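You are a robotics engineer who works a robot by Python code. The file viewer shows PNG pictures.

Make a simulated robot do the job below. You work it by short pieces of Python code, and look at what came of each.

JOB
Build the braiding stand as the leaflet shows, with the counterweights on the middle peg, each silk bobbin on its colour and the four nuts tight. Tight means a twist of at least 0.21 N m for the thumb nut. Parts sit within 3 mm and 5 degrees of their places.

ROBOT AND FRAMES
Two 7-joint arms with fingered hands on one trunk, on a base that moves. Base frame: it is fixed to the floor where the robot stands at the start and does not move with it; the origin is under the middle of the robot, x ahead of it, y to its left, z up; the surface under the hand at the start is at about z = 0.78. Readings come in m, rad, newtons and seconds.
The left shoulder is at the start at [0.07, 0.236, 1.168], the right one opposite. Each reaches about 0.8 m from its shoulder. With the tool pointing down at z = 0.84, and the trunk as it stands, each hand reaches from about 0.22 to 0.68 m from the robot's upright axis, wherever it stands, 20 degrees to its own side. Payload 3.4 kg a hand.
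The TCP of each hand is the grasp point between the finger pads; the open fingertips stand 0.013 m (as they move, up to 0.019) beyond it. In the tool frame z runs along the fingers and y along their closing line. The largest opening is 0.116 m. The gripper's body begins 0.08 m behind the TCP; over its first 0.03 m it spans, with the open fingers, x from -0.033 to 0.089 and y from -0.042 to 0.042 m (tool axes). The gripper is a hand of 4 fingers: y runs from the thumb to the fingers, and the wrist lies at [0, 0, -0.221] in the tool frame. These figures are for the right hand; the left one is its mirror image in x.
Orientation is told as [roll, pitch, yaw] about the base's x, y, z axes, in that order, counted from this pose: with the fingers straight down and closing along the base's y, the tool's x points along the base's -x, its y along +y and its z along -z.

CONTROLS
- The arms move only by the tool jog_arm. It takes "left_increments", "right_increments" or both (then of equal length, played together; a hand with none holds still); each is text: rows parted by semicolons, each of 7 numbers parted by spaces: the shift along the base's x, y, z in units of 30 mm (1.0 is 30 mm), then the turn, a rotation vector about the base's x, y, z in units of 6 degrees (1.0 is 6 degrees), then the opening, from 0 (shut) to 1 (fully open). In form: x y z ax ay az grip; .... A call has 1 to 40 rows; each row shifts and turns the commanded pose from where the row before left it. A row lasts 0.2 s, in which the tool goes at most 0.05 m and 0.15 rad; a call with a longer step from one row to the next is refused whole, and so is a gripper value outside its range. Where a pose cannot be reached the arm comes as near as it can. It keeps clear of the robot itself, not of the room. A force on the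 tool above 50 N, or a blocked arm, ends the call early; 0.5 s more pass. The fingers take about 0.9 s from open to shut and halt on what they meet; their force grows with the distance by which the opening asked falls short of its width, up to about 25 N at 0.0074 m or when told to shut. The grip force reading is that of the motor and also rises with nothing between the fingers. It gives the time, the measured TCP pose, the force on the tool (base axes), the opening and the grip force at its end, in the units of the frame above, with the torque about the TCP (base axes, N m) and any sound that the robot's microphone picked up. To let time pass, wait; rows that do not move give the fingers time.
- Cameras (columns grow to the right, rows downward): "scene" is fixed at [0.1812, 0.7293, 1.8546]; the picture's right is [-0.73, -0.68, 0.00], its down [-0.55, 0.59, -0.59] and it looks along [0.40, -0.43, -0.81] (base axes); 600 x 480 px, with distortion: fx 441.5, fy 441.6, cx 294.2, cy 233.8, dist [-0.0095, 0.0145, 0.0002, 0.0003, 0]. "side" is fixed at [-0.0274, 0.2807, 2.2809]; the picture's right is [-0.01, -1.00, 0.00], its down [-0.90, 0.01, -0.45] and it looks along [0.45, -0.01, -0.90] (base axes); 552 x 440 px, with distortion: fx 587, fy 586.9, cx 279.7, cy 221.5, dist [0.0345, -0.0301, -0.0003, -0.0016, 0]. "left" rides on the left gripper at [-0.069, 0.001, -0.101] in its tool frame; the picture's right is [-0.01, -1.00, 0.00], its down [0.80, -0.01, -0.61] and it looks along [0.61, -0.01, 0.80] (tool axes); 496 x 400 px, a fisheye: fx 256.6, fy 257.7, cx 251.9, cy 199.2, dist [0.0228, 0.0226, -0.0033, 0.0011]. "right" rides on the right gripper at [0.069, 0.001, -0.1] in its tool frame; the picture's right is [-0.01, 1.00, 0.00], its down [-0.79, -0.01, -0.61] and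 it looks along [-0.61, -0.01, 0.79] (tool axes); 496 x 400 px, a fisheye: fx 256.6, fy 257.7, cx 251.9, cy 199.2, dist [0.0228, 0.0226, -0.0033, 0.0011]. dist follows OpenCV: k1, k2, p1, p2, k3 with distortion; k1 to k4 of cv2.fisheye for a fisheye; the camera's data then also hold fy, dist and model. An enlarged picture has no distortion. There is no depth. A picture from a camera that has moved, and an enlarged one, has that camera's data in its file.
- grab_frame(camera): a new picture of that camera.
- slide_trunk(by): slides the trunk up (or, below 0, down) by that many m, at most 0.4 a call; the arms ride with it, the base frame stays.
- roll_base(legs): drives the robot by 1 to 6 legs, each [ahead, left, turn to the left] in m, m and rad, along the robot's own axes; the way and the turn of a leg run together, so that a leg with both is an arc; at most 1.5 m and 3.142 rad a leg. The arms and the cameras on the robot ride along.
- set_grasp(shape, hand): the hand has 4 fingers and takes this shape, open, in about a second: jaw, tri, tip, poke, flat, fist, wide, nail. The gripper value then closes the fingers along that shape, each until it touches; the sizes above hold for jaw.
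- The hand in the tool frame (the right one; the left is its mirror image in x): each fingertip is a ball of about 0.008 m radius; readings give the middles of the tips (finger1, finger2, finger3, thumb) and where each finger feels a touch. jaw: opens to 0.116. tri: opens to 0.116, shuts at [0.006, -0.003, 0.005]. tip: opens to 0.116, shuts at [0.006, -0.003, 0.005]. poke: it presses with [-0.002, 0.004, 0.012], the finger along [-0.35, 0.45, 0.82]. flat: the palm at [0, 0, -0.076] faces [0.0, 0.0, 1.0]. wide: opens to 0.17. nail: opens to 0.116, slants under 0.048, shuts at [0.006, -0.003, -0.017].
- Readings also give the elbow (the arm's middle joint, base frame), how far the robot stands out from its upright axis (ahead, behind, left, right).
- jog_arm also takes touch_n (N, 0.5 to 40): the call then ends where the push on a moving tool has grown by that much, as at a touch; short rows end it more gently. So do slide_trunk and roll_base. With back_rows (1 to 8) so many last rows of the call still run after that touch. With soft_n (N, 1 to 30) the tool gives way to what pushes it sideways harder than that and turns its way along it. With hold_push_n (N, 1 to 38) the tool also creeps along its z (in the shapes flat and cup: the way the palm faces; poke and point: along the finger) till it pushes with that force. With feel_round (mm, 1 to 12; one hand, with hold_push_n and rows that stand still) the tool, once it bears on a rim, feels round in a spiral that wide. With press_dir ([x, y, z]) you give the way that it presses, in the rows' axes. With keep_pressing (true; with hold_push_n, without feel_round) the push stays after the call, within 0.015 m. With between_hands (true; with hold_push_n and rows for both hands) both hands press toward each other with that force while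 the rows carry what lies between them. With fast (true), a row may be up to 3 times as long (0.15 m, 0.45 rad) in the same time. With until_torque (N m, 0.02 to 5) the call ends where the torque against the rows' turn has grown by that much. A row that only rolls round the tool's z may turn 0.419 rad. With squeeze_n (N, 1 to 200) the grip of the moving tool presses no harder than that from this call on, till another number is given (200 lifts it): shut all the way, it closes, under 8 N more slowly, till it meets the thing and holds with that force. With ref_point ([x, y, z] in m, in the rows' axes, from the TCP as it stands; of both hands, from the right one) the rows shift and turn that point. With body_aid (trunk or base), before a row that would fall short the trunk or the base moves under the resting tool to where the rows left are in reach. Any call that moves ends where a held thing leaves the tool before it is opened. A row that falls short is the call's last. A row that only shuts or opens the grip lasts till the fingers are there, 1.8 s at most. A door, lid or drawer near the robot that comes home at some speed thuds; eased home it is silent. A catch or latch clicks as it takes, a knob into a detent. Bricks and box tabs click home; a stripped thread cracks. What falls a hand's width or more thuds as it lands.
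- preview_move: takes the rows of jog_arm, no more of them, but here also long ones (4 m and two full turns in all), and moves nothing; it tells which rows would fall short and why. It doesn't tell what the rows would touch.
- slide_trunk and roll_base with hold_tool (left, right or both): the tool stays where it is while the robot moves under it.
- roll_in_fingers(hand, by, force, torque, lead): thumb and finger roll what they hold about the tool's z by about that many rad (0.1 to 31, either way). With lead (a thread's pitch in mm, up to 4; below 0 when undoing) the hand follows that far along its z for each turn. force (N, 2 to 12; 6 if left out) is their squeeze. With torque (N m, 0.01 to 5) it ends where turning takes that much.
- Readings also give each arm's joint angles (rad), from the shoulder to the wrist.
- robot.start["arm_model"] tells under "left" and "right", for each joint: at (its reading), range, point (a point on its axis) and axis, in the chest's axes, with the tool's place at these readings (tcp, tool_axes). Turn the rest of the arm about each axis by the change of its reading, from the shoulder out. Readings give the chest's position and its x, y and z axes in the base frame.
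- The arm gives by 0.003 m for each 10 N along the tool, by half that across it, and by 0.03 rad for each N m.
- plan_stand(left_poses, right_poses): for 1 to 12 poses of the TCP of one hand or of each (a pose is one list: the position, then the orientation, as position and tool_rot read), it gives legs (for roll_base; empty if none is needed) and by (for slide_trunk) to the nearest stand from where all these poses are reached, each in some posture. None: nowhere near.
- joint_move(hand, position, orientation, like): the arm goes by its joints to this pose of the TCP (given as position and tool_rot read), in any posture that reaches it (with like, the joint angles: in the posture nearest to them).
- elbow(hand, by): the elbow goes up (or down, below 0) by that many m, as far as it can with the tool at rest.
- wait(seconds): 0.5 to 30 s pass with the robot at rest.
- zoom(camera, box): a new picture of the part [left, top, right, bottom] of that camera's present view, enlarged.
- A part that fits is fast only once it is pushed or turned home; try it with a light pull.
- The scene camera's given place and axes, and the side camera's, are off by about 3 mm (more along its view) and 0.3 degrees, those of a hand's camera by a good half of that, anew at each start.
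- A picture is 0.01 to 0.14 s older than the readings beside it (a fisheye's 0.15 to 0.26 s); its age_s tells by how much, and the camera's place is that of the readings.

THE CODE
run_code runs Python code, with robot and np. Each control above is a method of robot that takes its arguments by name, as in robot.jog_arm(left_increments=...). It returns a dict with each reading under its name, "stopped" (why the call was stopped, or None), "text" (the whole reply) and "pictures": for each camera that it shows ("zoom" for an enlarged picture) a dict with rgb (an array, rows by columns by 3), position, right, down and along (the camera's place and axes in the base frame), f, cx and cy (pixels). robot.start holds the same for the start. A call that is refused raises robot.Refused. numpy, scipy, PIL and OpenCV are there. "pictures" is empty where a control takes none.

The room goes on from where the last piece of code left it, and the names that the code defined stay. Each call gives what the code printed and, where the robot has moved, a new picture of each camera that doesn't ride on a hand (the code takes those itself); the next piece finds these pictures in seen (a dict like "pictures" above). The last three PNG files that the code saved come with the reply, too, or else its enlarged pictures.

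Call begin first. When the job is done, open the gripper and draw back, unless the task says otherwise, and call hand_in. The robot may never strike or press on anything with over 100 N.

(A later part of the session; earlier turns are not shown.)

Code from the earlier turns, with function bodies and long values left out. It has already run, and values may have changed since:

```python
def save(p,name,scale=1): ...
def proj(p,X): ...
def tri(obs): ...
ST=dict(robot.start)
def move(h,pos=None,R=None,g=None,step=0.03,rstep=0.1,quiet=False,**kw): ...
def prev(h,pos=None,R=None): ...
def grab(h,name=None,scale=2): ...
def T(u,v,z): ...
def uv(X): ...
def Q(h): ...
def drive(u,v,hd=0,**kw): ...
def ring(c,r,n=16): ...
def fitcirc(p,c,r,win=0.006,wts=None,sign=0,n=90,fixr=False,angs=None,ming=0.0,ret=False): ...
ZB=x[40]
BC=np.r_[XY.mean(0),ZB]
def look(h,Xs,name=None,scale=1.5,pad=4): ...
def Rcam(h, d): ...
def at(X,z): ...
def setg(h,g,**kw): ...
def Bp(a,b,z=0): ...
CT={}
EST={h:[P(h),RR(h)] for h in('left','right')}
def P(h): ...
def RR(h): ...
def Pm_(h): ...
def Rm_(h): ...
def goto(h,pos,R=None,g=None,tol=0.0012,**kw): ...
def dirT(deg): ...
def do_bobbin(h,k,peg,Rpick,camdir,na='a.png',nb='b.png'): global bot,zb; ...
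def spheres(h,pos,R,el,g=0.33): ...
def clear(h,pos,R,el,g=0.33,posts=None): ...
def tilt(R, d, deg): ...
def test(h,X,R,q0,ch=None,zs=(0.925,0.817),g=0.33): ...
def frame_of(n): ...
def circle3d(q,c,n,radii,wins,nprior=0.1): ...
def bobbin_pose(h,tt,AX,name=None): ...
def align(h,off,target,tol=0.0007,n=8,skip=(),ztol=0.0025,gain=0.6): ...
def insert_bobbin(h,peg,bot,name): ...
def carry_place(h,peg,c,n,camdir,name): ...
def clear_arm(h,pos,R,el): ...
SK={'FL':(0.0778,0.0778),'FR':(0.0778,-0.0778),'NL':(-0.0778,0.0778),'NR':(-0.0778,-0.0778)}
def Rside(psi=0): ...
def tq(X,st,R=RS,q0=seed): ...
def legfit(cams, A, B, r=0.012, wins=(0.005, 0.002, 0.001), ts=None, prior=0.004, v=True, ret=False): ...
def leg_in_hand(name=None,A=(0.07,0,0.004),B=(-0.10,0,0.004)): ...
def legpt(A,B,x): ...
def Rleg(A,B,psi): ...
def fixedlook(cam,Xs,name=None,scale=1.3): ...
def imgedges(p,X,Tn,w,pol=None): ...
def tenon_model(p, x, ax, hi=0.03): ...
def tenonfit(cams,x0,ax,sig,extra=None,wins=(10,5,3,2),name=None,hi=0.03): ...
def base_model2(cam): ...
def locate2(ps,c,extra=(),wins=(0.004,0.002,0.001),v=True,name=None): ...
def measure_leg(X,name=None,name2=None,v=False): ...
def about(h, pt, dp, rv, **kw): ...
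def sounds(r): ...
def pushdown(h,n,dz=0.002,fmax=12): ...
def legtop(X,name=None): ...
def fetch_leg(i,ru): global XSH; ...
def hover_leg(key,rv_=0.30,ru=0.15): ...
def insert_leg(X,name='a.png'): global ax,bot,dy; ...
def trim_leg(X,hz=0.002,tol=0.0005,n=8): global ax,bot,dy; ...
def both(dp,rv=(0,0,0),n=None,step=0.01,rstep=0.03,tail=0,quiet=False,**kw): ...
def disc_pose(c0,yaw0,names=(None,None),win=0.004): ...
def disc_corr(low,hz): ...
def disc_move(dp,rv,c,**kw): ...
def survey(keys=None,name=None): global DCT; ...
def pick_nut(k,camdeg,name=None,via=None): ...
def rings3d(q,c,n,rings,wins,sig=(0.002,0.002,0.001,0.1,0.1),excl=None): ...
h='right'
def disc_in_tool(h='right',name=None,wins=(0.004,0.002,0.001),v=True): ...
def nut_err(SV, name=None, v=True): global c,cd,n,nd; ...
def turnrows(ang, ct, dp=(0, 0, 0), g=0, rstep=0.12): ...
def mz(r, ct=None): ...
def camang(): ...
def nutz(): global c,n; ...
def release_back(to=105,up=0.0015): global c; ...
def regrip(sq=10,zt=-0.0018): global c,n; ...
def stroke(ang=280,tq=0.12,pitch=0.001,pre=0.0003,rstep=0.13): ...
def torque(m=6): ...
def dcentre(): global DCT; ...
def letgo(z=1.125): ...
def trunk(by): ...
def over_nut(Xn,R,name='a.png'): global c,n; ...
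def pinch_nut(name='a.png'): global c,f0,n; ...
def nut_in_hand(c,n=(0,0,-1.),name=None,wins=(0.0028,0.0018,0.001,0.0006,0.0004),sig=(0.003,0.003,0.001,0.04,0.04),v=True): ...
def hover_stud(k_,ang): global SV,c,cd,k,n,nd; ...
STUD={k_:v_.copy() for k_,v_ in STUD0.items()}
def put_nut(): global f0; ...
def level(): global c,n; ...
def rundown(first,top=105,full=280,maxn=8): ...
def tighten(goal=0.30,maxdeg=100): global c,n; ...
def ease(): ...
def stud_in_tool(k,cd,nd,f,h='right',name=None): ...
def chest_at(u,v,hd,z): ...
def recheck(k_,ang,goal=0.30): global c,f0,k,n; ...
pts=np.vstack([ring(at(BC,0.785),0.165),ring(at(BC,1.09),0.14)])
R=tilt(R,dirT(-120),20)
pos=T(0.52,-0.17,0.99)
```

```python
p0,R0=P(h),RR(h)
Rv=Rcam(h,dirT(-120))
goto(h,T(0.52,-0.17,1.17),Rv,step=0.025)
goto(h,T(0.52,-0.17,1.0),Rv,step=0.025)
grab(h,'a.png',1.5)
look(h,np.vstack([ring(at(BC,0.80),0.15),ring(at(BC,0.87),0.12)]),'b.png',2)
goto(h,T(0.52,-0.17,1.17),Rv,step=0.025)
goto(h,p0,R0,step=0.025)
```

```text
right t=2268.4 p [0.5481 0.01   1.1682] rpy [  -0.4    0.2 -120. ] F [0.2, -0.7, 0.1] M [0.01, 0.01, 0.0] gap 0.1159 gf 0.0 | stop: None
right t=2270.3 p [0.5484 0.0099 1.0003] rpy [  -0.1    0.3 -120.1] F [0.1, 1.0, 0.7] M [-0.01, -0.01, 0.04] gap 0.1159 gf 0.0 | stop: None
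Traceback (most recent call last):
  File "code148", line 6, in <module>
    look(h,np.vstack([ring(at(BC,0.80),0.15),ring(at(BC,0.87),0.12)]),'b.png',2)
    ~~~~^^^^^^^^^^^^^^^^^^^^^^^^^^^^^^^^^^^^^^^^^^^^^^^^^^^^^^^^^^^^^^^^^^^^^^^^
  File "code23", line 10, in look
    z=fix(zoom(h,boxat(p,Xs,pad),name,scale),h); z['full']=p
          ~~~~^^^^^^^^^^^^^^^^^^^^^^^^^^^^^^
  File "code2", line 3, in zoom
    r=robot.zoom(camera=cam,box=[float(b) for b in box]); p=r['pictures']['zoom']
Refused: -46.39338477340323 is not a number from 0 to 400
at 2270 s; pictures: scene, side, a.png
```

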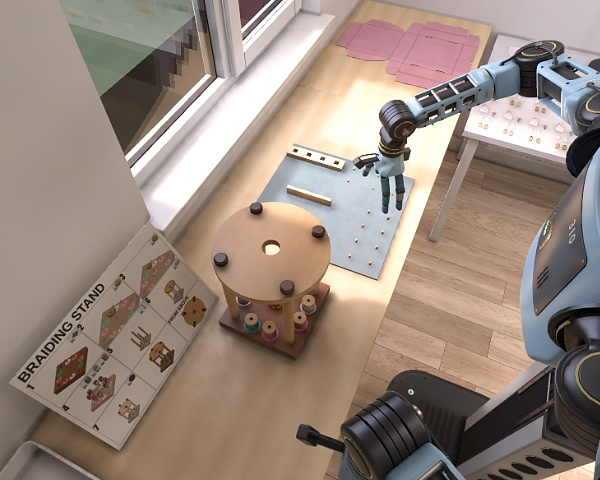

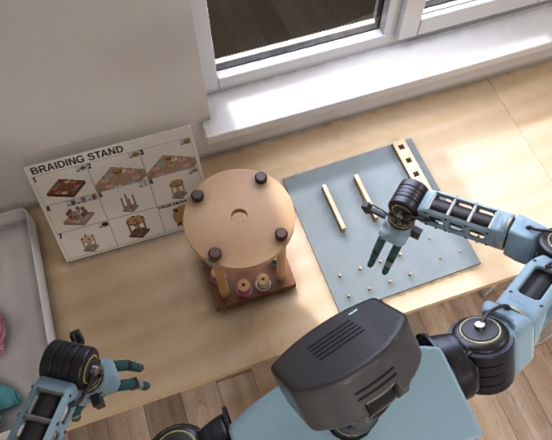

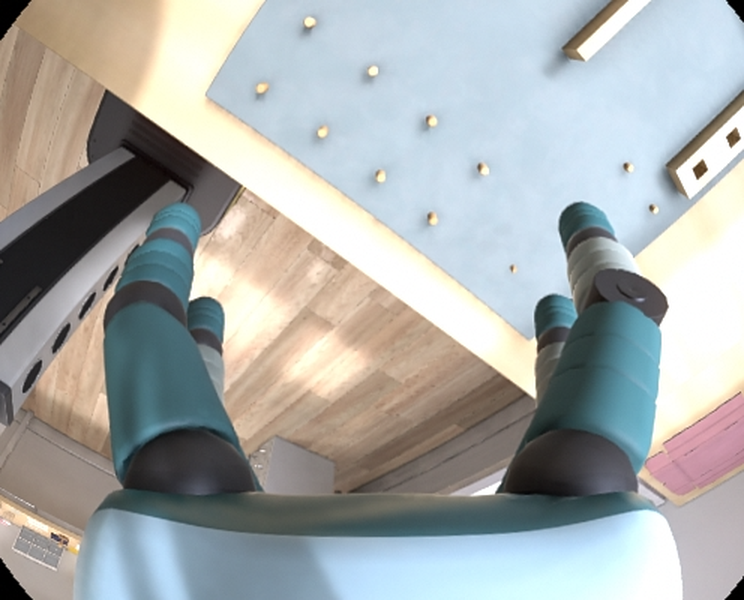

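```python
print(R0)
Rback=R0.copy(); R0=np.diag([-1.,1,-1])
for hh_ in('left','right'): EST[hh_]=[Pm_(hh_),Rm_(hh_)]
print(camang(),RR(h),Q(h),uv(ST['right_elbow']))
f=grab(h); print('camera from readings',P(h)+RR(h)@CT[h][0],'given',f['position'])
save(f,'a.png',0.5)
```

```text
[[ 0.9445  0.3284  0.0044]
 [ 0.3284 -0.9445  0.0026]
 [ 0.005  -0.001  -1.    ]]
40.850750361066375 [[ 0.5022  0.8647  0.0021]
 [ 0.8647 -0.5022  0.0057]
 [ 0.006  -0.001  -1.    ]] [ 0.955  1.182 -1.349  1.847 -1.894  1.29  -1.599] [ 0.2749 -0.3351  1.3124]
camera from readings [0.5831 0.0687 1.1014] given [0.5831 0.0684 1.1006]
at 2270 s; pictures: a.png
```

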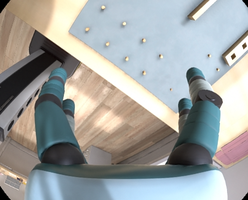

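```python
goto(h,T(0.52,-0.17,1.0),Rcam(h,dirT(-116)),step=0.025)
grab(h,'a.png',1.5)
try: look(h,np.vstack([ring(at(BC,0.80),0.14),ring(at(BC,0.87),0.12)]),'b.png',2)
except Exception as ex: print(ex)
goto(h,T(0.52,-0.17,1.17),Rcam(h,dirT(-116)),step=0.025)
goto(h,p0,Rback,step=0.025)
print(dcentre())
```

```text
right t=2276.4 p [0.548  0.0096 1.0003] rpy [ 0.3  0.1 83.1] F [-0.8, 0.5, 0.2] M [-0.01, 0.01, 0.0] gap 0.1159 gf 0.0 | stop: None
right t=2278.2 p [0.5468 0.0111 1.1692] rpy [ 0.1  0.1 83.2] F [0.9, 0.1, 0.4] M [-0.02, 0.01, 0.0] gap 0.1159 gf 0.0 | stop: None
right t=2283.0 p [ 0.4747 -0.1749  1.1716] rpy [  -0.1    0.6 -161.1] F [0.5, -0.5, 0.2] M [-0.01, 0.03, 0.0] gap 0.1159 gf 0.0 | stop: None
(array([ 0.45, -0.28, -1.29]), 2)
at 2283 s; pictures: scene, side, a.png, b.png
```

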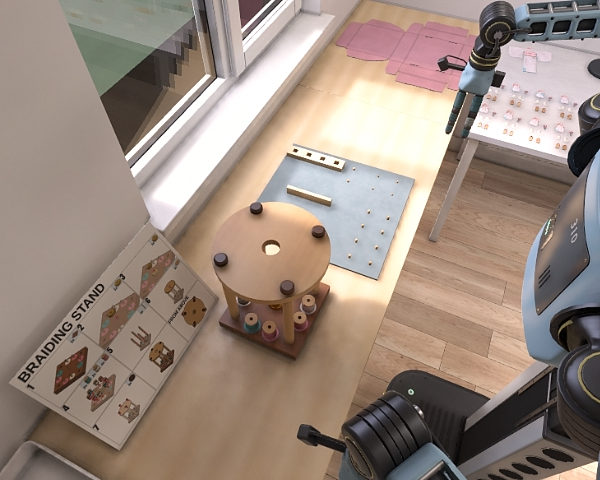

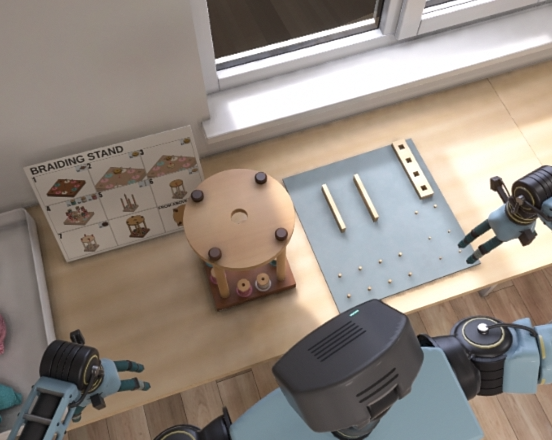

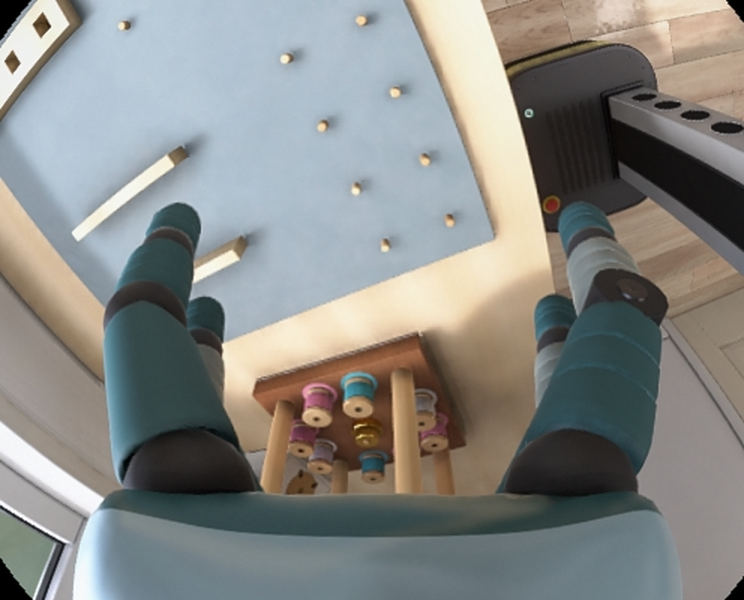

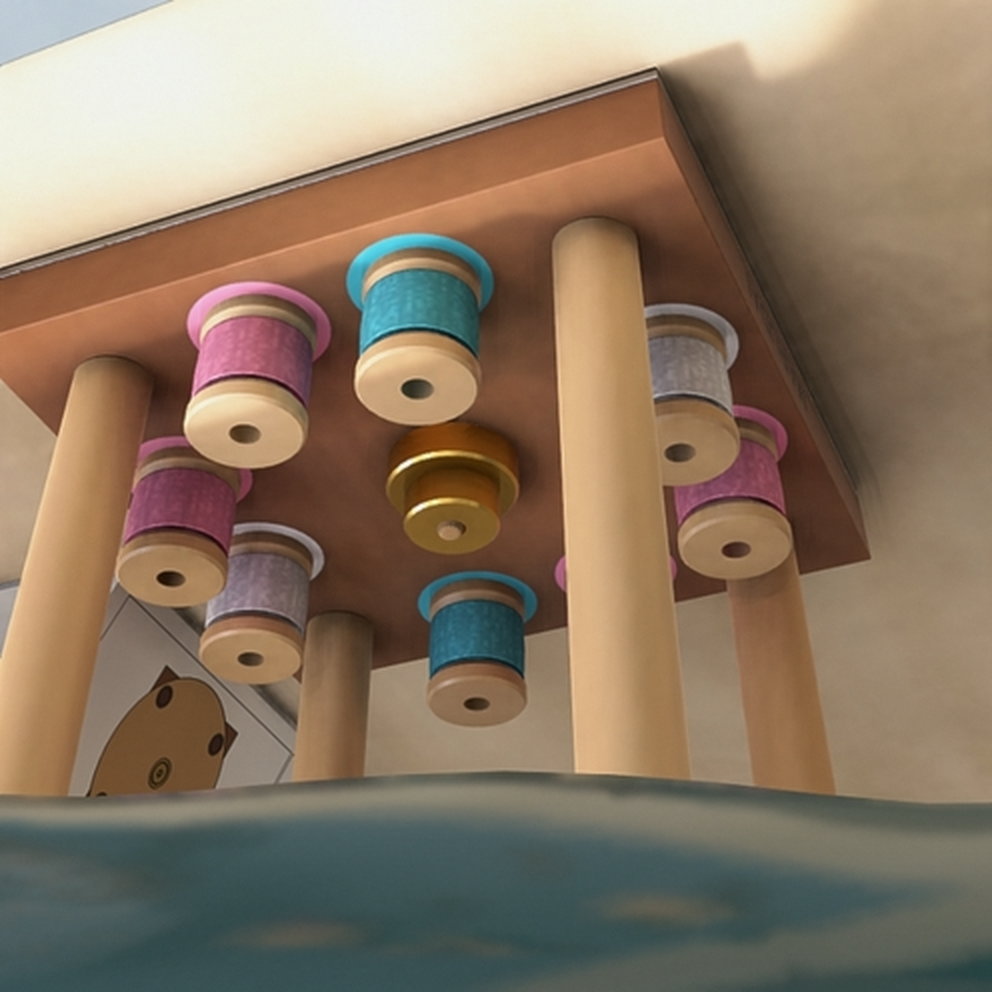

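Request:
hand_in()

```text
Handed in.
```

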